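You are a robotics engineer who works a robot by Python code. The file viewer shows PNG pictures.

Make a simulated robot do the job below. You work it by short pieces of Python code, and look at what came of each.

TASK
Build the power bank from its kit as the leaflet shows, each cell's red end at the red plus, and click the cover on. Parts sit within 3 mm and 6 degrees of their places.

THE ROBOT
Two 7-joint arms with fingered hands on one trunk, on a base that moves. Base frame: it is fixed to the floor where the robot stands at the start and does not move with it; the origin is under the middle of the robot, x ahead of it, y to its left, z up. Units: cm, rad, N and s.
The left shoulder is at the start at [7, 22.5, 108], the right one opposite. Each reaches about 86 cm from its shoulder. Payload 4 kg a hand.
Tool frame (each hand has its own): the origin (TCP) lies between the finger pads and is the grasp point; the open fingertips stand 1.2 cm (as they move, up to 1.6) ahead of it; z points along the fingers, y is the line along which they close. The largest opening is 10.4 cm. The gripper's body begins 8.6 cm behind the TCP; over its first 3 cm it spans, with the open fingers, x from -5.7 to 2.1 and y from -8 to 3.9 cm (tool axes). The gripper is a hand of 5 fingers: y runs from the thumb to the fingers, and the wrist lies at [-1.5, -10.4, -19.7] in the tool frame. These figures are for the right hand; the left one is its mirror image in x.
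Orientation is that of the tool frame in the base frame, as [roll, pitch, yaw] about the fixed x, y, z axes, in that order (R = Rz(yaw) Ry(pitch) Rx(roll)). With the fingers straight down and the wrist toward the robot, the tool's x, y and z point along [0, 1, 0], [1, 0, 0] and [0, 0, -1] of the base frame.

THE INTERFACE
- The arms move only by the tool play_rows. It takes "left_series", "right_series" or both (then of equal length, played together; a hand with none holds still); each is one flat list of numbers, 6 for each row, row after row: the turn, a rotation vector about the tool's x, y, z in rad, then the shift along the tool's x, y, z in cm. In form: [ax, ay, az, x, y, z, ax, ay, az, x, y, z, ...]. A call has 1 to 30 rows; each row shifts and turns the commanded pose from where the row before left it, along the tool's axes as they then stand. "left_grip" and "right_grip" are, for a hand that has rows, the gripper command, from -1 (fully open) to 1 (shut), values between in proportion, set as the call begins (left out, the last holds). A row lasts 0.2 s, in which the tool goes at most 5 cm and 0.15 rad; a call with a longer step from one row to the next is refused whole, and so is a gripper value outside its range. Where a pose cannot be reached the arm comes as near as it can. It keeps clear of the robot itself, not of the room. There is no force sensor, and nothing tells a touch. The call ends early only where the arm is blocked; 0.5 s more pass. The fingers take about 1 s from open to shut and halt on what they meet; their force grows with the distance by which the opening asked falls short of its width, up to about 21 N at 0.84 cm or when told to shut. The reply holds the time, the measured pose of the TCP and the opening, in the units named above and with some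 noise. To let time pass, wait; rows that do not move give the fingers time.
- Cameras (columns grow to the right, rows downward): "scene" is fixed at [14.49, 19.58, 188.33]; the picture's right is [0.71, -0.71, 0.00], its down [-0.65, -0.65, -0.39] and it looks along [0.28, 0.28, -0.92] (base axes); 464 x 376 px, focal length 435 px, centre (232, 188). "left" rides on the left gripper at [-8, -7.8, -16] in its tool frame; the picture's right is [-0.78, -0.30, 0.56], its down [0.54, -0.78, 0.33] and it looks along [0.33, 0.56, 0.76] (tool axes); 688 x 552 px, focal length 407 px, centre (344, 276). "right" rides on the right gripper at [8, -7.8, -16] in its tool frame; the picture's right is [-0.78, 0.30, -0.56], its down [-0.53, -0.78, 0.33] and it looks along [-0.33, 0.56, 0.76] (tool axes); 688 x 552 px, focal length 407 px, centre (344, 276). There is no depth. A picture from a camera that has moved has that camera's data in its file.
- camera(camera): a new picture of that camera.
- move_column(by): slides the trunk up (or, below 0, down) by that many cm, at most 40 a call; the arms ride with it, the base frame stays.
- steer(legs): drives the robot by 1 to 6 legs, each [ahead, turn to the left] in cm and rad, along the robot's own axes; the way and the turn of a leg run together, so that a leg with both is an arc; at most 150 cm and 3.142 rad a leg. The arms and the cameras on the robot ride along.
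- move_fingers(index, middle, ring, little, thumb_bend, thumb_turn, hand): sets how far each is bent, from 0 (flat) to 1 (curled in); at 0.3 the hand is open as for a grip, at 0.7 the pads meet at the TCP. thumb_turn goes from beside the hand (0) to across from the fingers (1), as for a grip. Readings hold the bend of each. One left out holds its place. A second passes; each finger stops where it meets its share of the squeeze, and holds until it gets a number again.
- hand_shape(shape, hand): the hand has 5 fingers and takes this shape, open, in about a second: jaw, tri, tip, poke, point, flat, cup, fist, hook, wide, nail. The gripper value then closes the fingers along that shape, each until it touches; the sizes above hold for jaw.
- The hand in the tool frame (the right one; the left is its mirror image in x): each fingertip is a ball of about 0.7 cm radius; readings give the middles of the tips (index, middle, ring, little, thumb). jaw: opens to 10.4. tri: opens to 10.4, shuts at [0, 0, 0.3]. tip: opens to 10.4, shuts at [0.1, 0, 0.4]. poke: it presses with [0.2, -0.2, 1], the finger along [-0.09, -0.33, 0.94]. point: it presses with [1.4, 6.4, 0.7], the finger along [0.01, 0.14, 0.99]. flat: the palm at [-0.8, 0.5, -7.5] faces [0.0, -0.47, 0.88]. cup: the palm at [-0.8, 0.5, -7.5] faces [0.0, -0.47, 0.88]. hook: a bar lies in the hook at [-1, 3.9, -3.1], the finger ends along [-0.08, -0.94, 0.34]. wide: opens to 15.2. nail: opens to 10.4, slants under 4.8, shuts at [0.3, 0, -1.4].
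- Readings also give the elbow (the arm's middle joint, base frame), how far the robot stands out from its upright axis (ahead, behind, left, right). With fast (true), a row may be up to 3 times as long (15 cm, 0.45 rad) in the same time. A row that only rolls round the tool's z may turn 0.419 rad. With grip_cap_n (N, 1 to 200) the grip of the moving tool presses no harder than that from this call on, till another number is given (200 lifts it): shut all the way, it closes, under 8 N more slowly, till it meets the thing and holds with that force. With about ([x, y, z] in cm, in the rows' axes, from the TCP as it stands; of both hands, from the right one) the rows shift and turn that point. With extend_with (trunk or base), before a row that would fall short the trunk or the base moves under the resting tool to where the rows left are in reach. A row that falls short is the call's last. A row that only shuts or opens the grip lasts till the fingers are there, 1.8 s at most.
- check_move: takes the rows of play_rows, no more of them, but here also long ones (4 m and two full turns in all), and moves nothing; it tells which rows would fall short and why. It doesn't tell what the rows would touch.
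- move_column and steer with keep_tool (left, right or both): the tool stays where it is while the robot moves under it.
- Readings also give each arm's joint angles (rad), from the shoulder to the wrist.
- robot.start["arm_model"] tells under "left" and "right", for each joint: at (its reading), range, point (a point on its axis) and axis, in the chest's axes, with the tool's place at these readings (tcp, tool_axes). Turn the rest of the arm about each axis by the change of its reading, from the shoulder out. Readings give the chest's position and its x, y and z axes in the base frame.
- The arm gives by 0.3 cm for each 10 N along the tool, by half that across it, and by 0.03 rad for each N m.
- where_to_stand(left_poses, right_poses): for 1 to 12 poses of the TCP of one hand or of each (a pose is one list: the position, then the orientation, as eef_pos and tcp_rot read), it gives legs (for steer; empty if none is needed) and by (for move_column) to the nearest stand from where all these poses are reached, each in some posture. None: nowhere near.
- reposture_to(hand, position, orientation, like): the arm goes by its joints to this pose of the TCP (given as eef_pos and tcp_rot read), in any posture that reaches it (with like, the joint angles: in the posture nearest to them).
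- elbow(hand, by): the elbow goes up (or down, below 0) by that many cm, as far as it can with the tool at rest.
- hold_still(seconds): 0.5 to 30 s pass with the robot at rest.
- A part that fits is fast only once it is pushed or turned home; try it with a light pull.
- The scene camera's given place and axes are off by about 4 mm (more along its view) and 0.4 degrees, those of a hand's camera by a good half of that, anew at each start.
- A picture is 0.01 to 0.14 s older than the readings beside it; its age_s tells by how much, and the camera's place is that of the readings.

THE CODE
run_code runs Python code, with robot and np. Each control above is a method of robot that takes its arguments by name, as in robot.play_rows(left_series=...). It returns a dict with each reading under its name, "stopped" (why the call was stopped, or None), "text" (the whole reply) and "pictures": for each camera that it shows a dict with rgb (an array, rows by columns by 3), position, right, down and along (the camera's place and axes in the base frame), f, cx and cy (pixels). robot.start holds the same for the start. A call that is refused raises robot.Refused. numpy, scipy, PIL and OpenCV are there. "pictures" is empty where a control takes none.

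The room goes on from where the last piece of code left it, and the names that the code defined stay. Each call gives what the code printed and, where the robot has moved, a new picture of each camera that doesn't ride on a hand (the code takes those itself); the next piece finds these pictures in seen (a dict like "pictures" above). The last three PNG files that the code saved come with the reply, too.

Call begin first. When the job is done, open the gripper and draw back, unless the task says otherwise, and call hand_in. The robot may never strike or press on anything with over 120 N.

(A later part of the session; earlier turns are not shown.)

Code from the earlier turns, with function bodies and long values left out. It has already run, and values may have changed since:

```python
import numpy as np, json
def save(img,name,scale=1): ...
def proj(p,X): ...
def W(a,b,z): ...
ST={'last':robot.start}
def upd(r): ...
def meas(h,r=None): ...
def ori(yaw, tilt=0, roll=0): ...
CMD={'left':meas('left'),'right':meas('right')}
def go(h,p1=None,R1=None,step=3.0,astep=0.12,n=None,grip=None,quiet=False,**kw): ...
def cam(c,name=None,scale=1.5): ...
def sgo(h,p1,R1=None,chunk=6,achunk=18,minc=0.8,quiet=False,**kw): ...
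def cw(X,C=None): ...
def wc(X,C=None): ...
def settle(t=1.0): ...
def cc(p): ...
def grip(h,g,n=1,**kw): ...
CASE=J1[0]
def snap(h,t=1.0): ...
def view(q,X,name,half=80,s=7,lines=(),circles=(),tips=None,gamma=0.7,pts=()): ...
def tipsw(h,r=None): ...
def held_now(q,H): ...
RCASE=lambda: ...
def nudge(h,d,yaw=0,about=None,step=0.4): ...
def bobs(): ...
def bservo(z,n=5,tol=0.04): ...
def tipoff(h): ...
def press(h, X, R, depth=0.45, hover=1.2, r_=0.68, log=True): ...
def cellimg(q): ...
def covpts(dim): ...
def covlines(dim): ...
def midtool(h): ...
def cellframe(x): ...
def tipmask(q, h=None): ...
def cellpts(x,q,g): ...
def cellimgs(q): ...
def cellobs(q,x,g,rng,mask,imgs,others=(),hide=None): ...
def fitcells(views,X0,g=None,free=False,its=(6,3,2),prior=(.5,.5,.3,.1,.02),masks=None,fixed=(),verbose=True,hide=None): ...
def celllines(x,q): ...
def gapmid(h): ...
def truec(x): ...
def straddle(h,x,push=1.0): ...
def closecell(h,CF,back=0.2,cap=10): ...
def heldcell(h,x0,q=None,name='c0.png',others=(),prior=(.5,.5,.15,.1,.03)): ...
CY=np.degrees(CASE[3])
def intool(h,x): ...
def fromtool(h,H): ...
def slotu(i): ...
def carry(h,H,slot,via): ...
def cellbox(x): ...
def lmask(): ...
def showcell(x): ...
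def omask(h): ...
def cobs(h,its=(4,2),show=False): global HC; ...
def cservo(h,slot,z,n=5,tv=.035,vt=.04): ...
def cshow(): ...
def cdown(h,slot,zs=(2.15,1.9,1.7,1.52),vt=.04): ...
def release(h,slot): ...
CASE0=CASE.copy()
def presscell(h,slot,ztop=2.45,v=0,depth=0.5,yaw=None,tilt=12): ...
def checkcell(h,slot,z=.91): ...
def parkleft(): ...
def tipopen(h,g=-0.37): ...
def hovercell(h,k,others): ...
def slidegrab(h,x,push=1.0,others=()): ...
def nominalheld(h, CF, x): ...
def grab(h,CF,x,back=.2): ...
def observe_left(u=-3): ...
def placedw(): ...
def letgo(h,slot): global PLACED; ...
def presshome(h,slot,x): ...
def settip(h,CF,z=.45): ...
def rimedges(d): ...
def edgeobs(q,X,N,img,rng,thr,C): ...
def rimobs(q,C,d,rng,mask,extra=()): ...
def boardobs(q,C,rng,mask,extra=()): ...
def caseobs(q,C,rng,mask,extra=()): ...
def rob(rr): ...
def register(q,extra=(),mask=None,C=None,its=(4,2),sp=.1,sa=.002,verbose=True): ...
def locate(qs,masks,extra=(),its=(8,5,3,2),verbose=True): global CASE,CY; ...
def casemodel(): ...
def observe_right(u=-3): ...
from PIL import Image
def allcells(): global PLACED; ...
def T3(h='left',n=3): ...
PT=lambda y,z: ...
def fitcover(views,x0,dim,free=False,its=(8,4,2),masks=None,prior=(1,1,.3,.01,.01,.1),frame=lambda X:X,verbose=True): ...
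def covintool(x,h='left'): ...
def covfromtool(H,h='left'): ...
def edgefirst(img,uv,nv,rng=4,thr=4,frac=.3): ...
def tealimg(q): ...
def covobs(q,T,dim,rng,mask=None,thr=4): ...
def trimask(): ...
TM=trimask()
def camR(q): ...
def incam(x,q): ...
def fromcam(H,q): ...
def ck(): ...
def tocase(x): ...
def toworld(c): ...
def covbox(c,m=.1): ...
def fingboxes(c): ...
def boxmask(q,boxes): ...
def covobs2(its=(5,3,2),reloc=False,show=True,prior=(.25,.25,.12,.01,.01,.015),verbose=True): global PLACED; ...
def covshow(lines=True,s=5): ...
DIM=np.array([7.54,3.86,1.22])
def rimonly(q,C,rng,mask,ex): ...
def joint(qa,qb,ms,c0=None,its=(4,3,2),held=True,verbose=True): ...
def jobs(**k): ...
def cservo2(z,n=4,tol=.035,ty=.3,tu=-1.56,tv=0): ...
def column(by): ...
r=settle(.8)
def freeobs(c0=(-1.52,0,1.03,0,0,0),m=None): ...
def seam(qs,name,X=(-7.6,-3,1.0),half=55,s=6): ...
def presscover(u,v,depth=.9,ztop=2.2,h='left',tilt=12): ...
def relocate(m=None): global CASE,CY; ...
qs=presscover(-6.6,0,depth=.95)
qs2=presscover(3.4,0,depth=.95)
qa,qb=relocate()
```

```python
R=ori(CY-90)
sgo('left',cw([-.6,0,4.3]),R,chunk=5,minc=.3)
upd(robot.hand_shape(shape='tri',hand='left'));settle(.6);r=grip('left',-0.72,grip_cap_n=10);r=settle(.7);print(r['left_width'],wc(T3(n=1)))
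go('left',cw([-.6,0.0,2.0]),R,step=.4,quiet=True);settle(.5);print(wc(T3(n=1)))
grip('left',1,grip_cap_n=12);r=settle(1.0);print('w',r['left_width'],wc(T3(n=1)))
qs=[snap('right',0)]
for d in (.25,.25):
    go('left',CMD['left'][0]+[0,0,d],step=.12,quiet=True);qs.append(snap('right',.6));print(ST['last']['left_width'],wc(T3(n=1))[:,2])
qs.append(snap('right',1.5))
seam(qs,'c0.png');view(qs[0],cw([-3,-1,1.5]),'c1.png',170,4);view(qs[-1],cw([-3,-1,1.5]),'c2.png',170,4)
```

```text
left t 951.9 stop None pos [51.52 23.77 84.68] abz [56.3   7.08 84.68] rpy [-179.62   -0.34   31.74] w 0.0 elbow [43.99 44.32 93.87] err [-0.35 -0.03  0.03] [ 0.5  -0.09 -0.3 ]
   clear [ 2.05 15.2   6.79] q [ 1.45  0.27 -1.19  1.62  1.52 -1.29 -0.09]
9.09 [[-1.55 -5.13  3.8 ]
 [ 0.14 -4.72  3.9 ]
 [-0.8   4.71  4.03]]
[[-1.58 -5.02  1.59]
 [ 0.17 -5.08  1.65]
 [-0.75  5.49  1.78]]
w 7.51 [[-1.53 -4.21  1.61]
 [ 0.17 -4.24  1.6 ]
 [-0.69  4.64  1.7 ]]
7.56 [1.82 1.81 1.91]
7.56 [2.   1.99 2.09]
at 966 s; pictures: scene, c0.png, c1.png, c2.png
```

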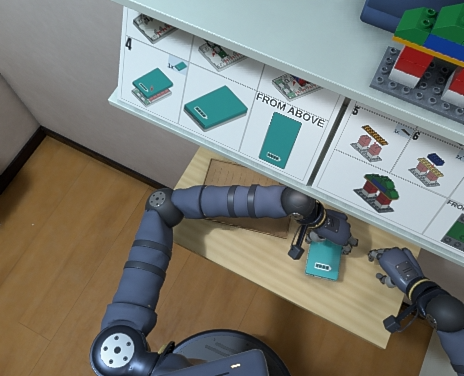

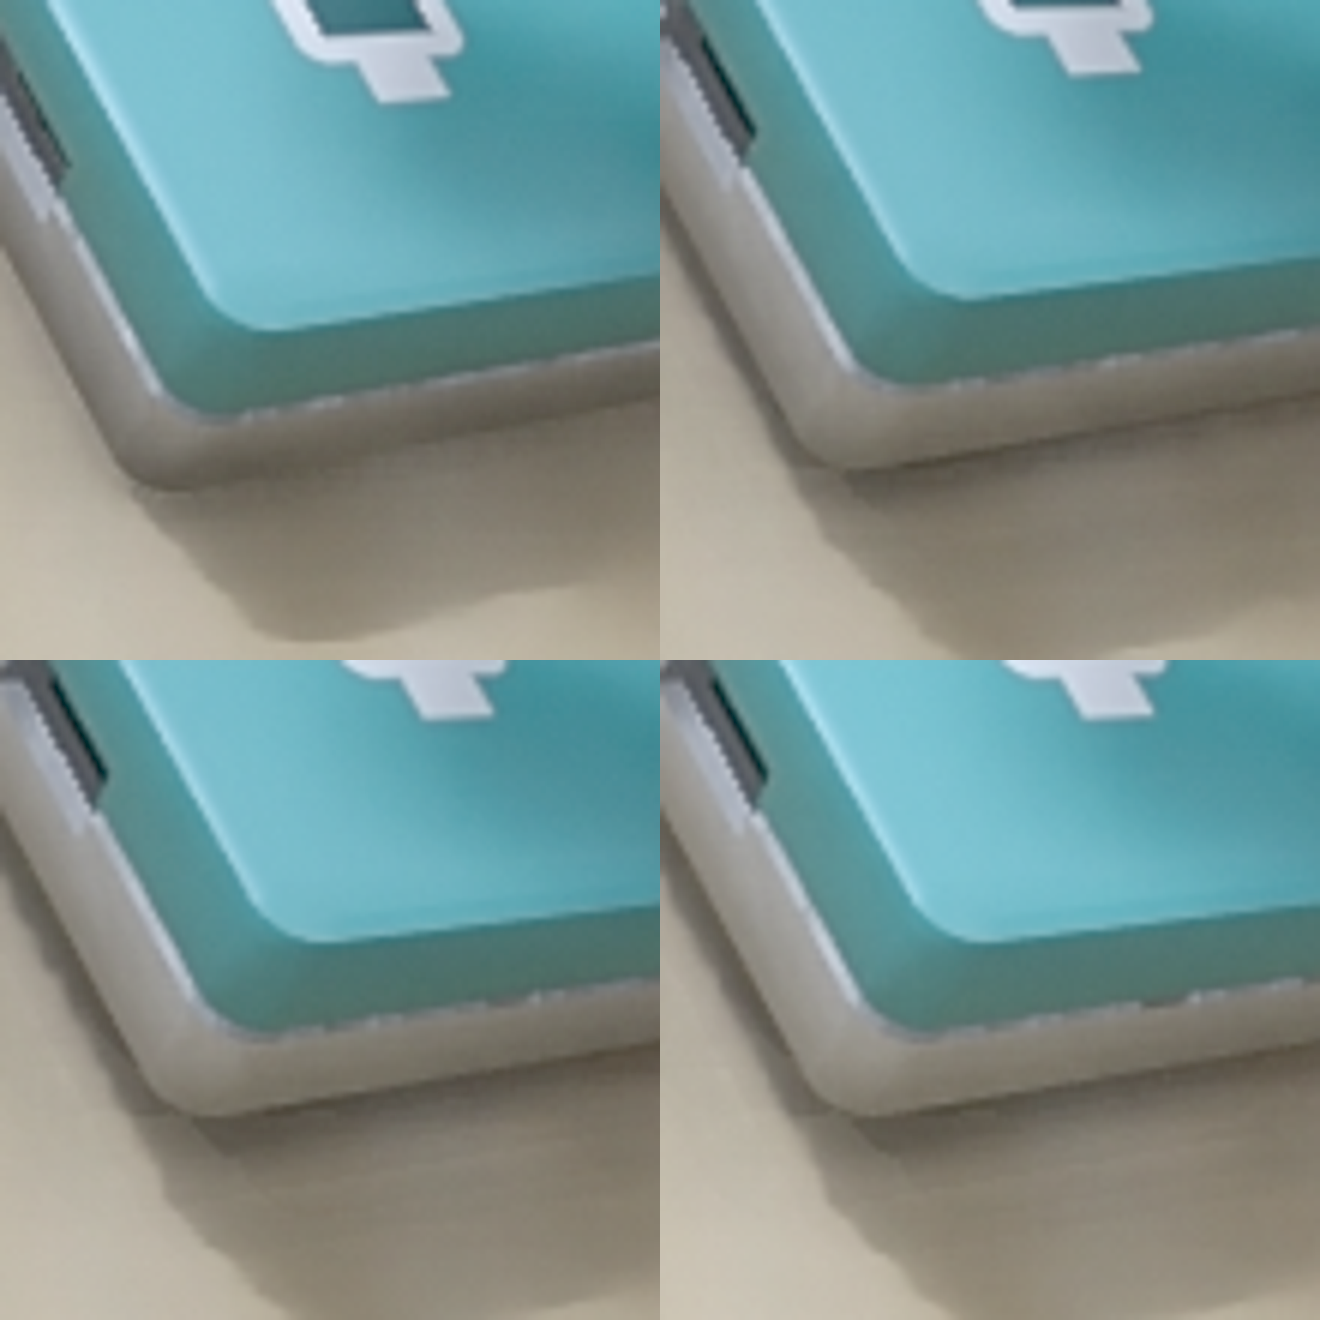

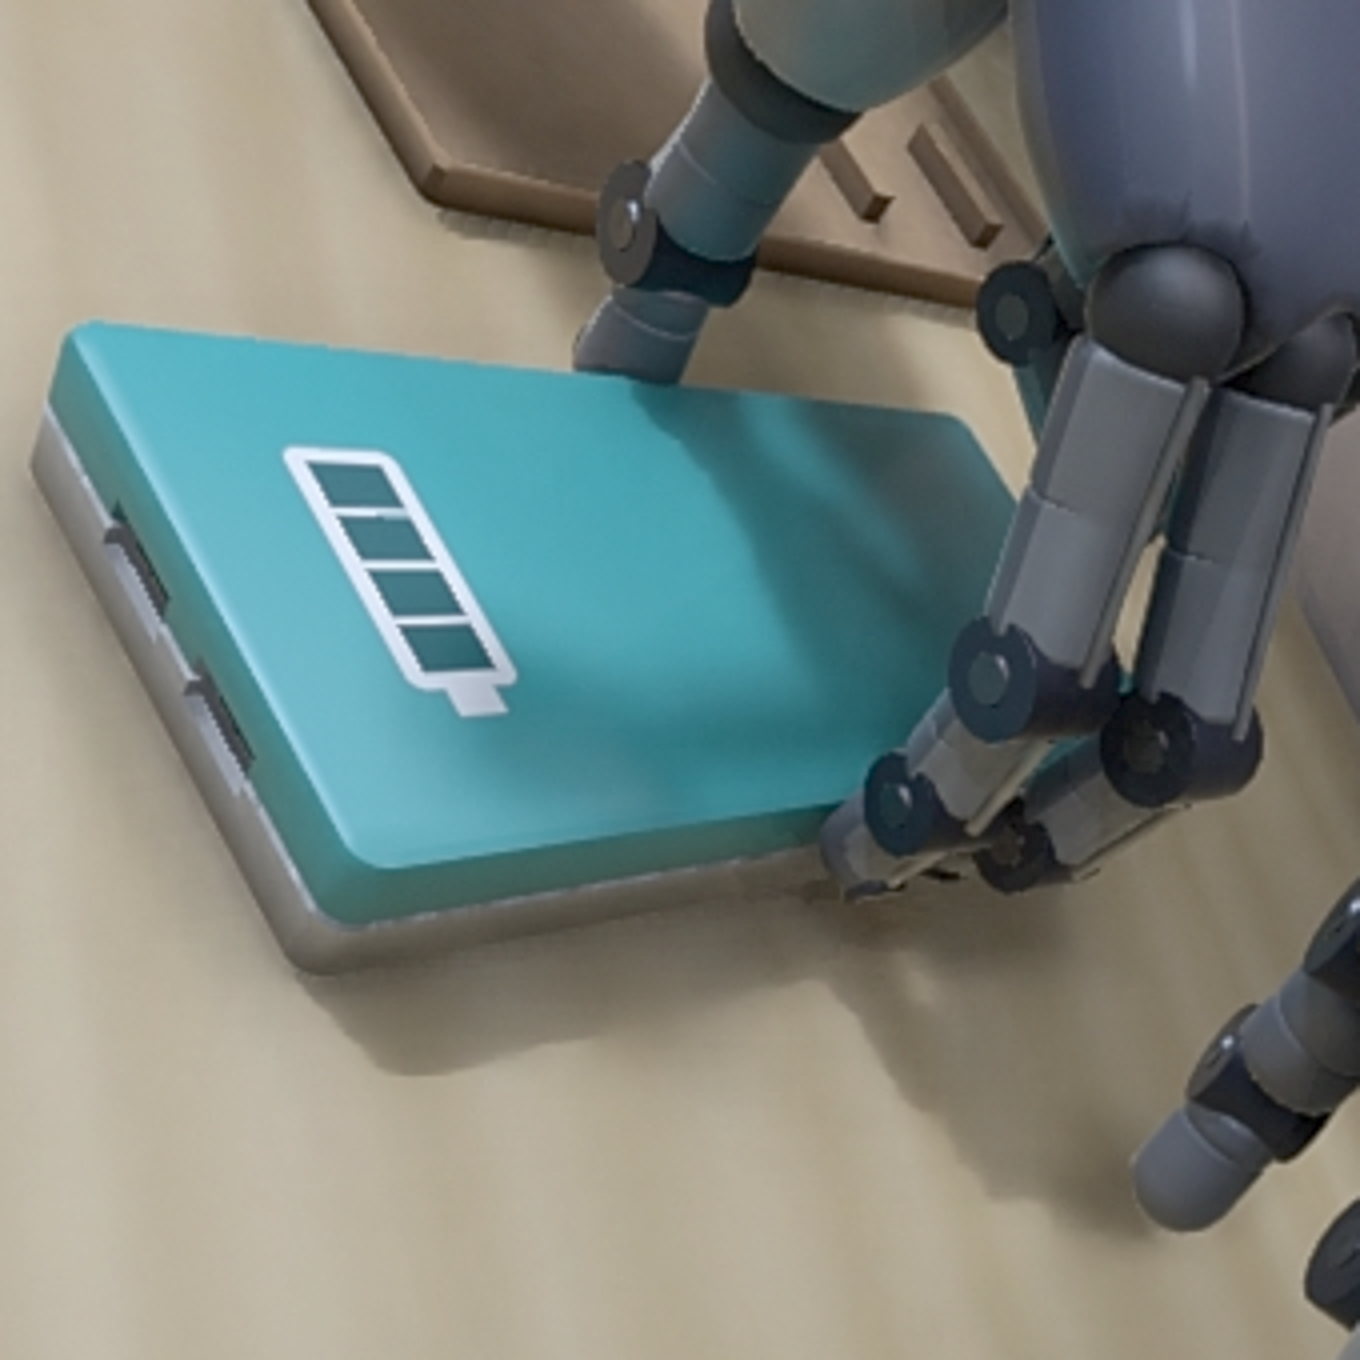

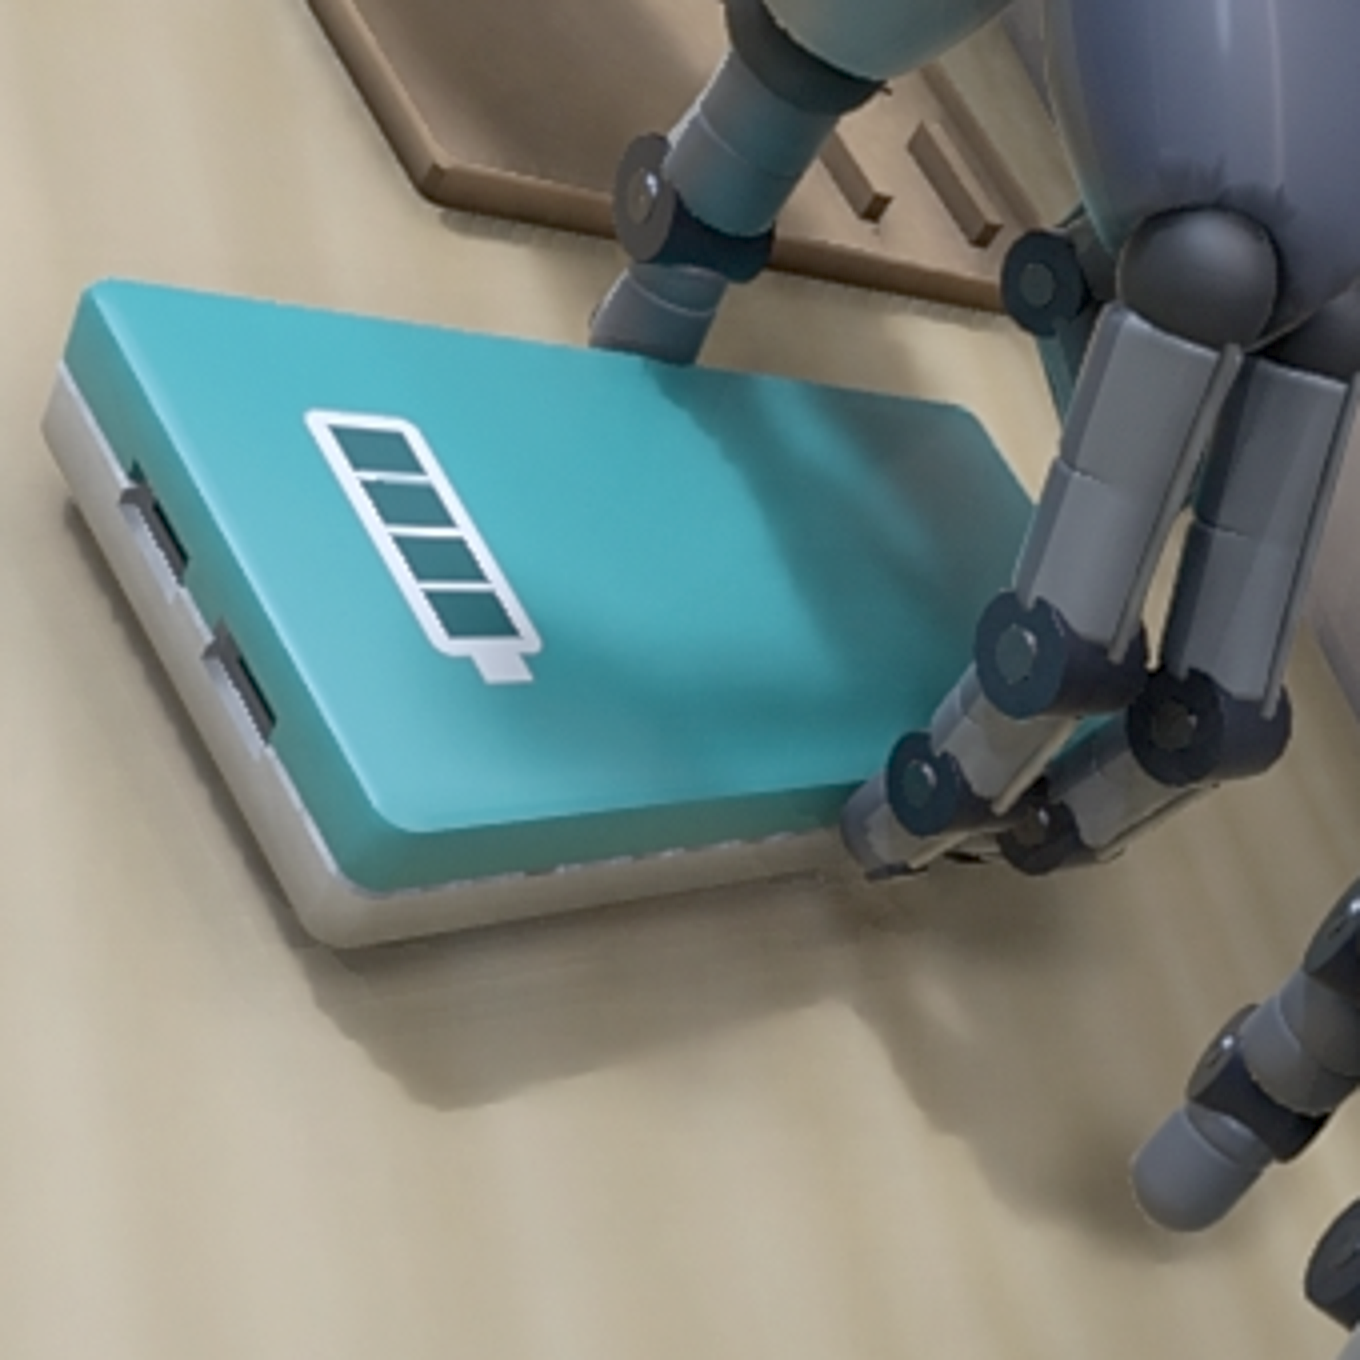

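```python
go('left',CMD['left'][0]+[0,0,-.56],step=.1,quiet=True);settle(.6)
r=grip('left',-0.72,grip_cap_n=10);r=settle(.8);print(r['left_width'])
go('left',CMD['left'][0]+[0,0,2.3],step=.5,quiet=True)
sgo('left',cw([-1,7,4.6]),ori(-35,5),chunk=5,minc=.3,quiet=True)
sgo('left',cw([-1,13.5,5]),ori(-15,14),chunk=5,minc=.3)
qa,qb=relocate()
view(qa,cw([-1.5,0,1]),'c0.png',170,4);view(qb,cw([-2.5,-1,1.5]),'c1.png',170,4)
```

```text
9.01
left t 975.4 stop None pos [44.11 34.99 85.5 ] abz [52.63 20.01 85.5 ] rpy [166.1   -0.29  75.17] w 9.01 elbow [35.28 58.17 92.13] err [-0.26 -0.04  0.15] [0.3  0.02 0.17]
   clear [11.16 29.64  8.18] q [ 1.35  0.76 -1.12  2.31  0.97 -1.31  0.86]
cover [51.1  23.5  81.33] [-0.17  0.05 31.49] dim [7.54 3.86 1.22] n [41, 59] rms 0.65 sd [0.01 0.01 0.01] [0.09 0.07 0.1 ] []
moved [0.12 0.14] -0.55 total [ 0.37 -0.  ] -0.23
at 976 s; pictures: scene, c0.png, c1.png
```

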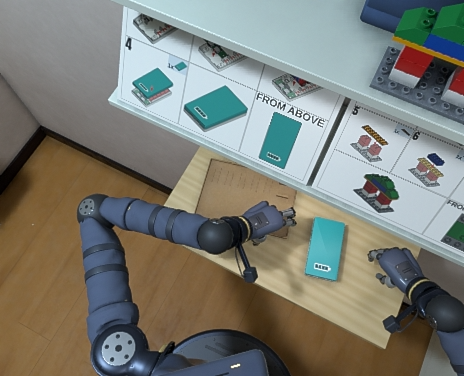

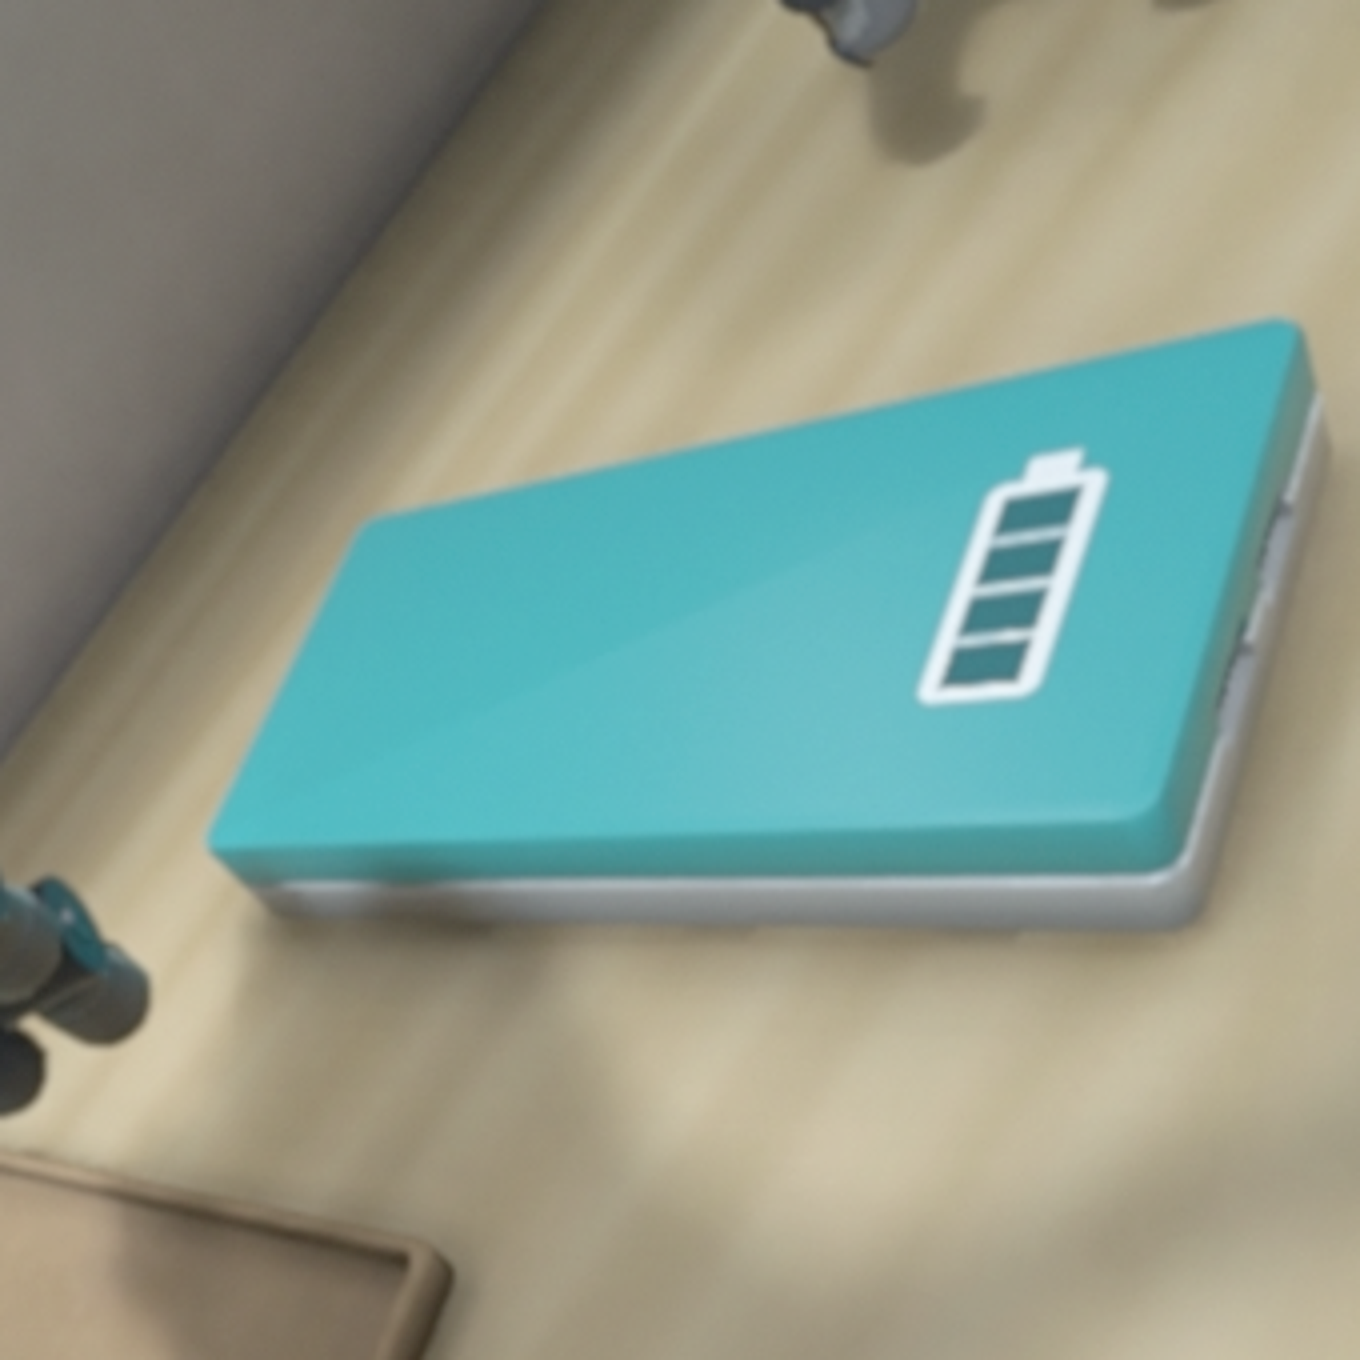

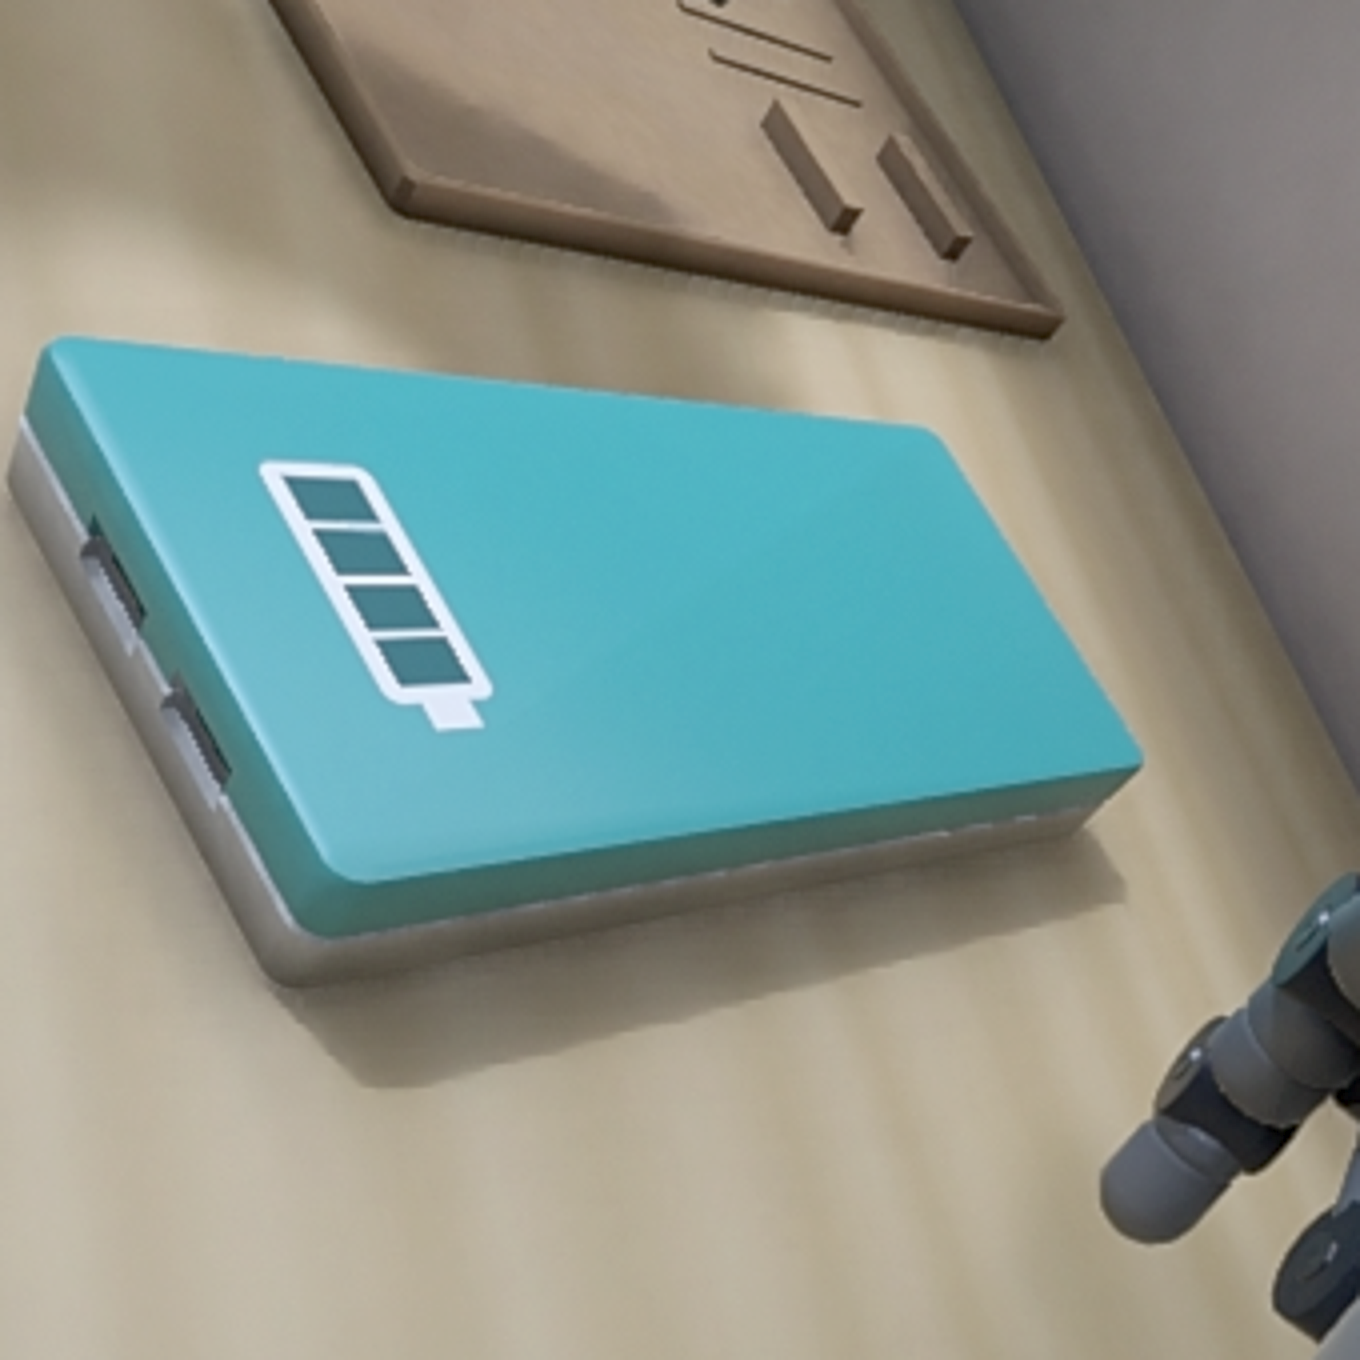

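```python
sgo('left',W(47,32,88.5),ori(-20,18),chunk=5,minc=.3)
sgo('right',W(53,-12,85.5),ori(CY+25,16),chunk=5,minc=.3)
sgo('right',W(48,-16,88.5),ori(CY+20,20),chunk=5,minc=.3)
for h in ('left','right'): grip(h,-1)
r=settle(2);print(r['left_width'],r['right_width'],wc(meas('left')[0]),wc(meas('right')[0]))
a=robot.start['pictures']['scene']['rgb'];b=cam('scene')['rgb']
save(np.concatenate([a,b],1),'c0.png',2)
q=snap('right',0);save(q['rgb'],'c1.png',1.5)
```

```text
left t 978.5 stop None pos [34.9  44.7  88.76] abz [46.78 32.05 88.76] rpy [161.69  -0.06  70.24] w 9.01 elbow [17.9  67.63 95.18] err [-0.22 -0.01  0.26] [-0.05 -0.31  0.24]
   clear [15.45 35.45 18.19] q [ 1.28  1.37 -0.92  2.46  1.44 -0.95  0.45]
right t 980.1 stop None pos [54.33  4.55 85.22] abz [ 53.16 -12.09  85.22] rpy [163.75  -0.29 146.62] w 3.14 elbow [ 18.55 -42.94  97.36] err [ 0.18 -0.04 -0.28] [0.37 0.1  0.12]
   clear [10.43 28.36 16.88] q [ 1.34  1.62 -1.16  2.3   1.6  -0.77  0.13]
right t 981.9 stop None pos [50.83 -0.82 88.28] abz [ 48.2  -16.15  88.28] rpy [159.91  -0.11 141.64] w 3.14 elbow [  8.53 -42.25  99.24] err [ 0.24 -0.08 -0.22] [0.14 0.04 0.14]
   clear [15.53 35.23 20.58] q [ 1.39  1.93 -1.15  2.42  1.8  -0.69  0.  ]
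9.49 9.08 [-4.27 26.51  8.39] [-14.46 -20.59   7.95]
at 996 s; pictures: scene, c0.png, c1.png
```

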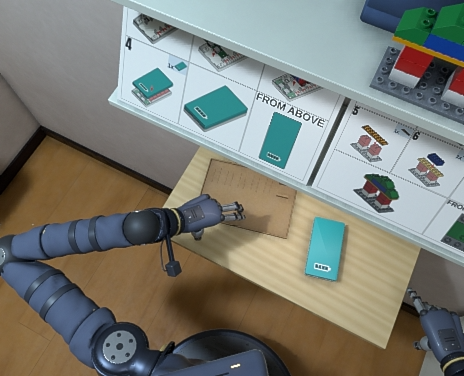

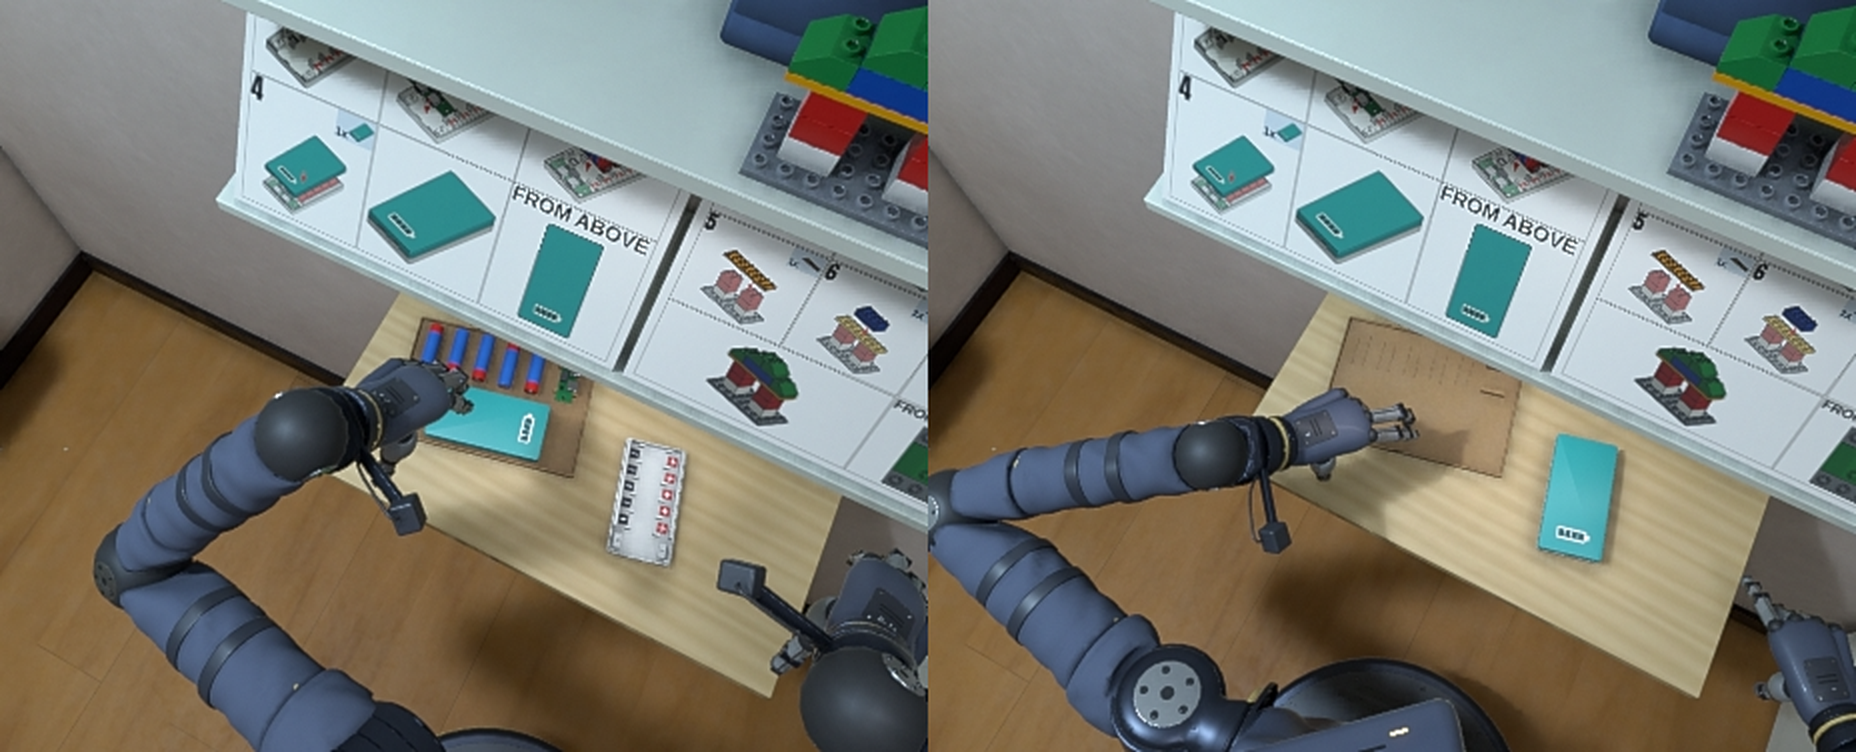

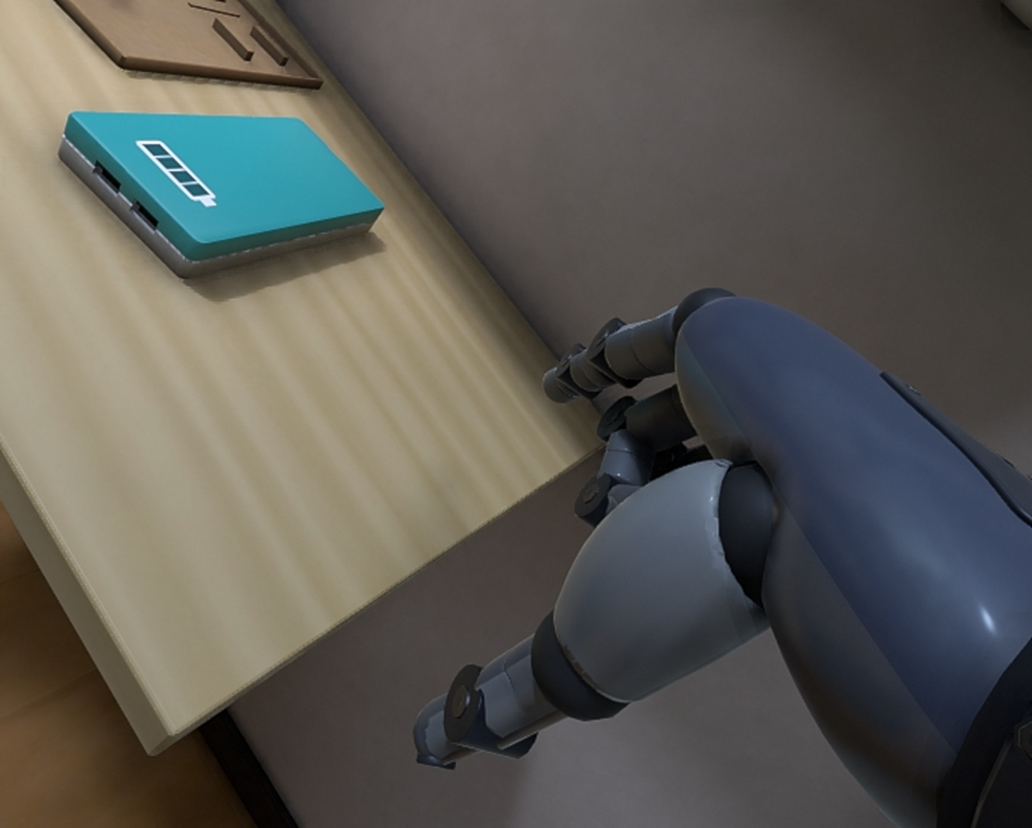

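Request:
hand_in()

```text
Handed in.
```

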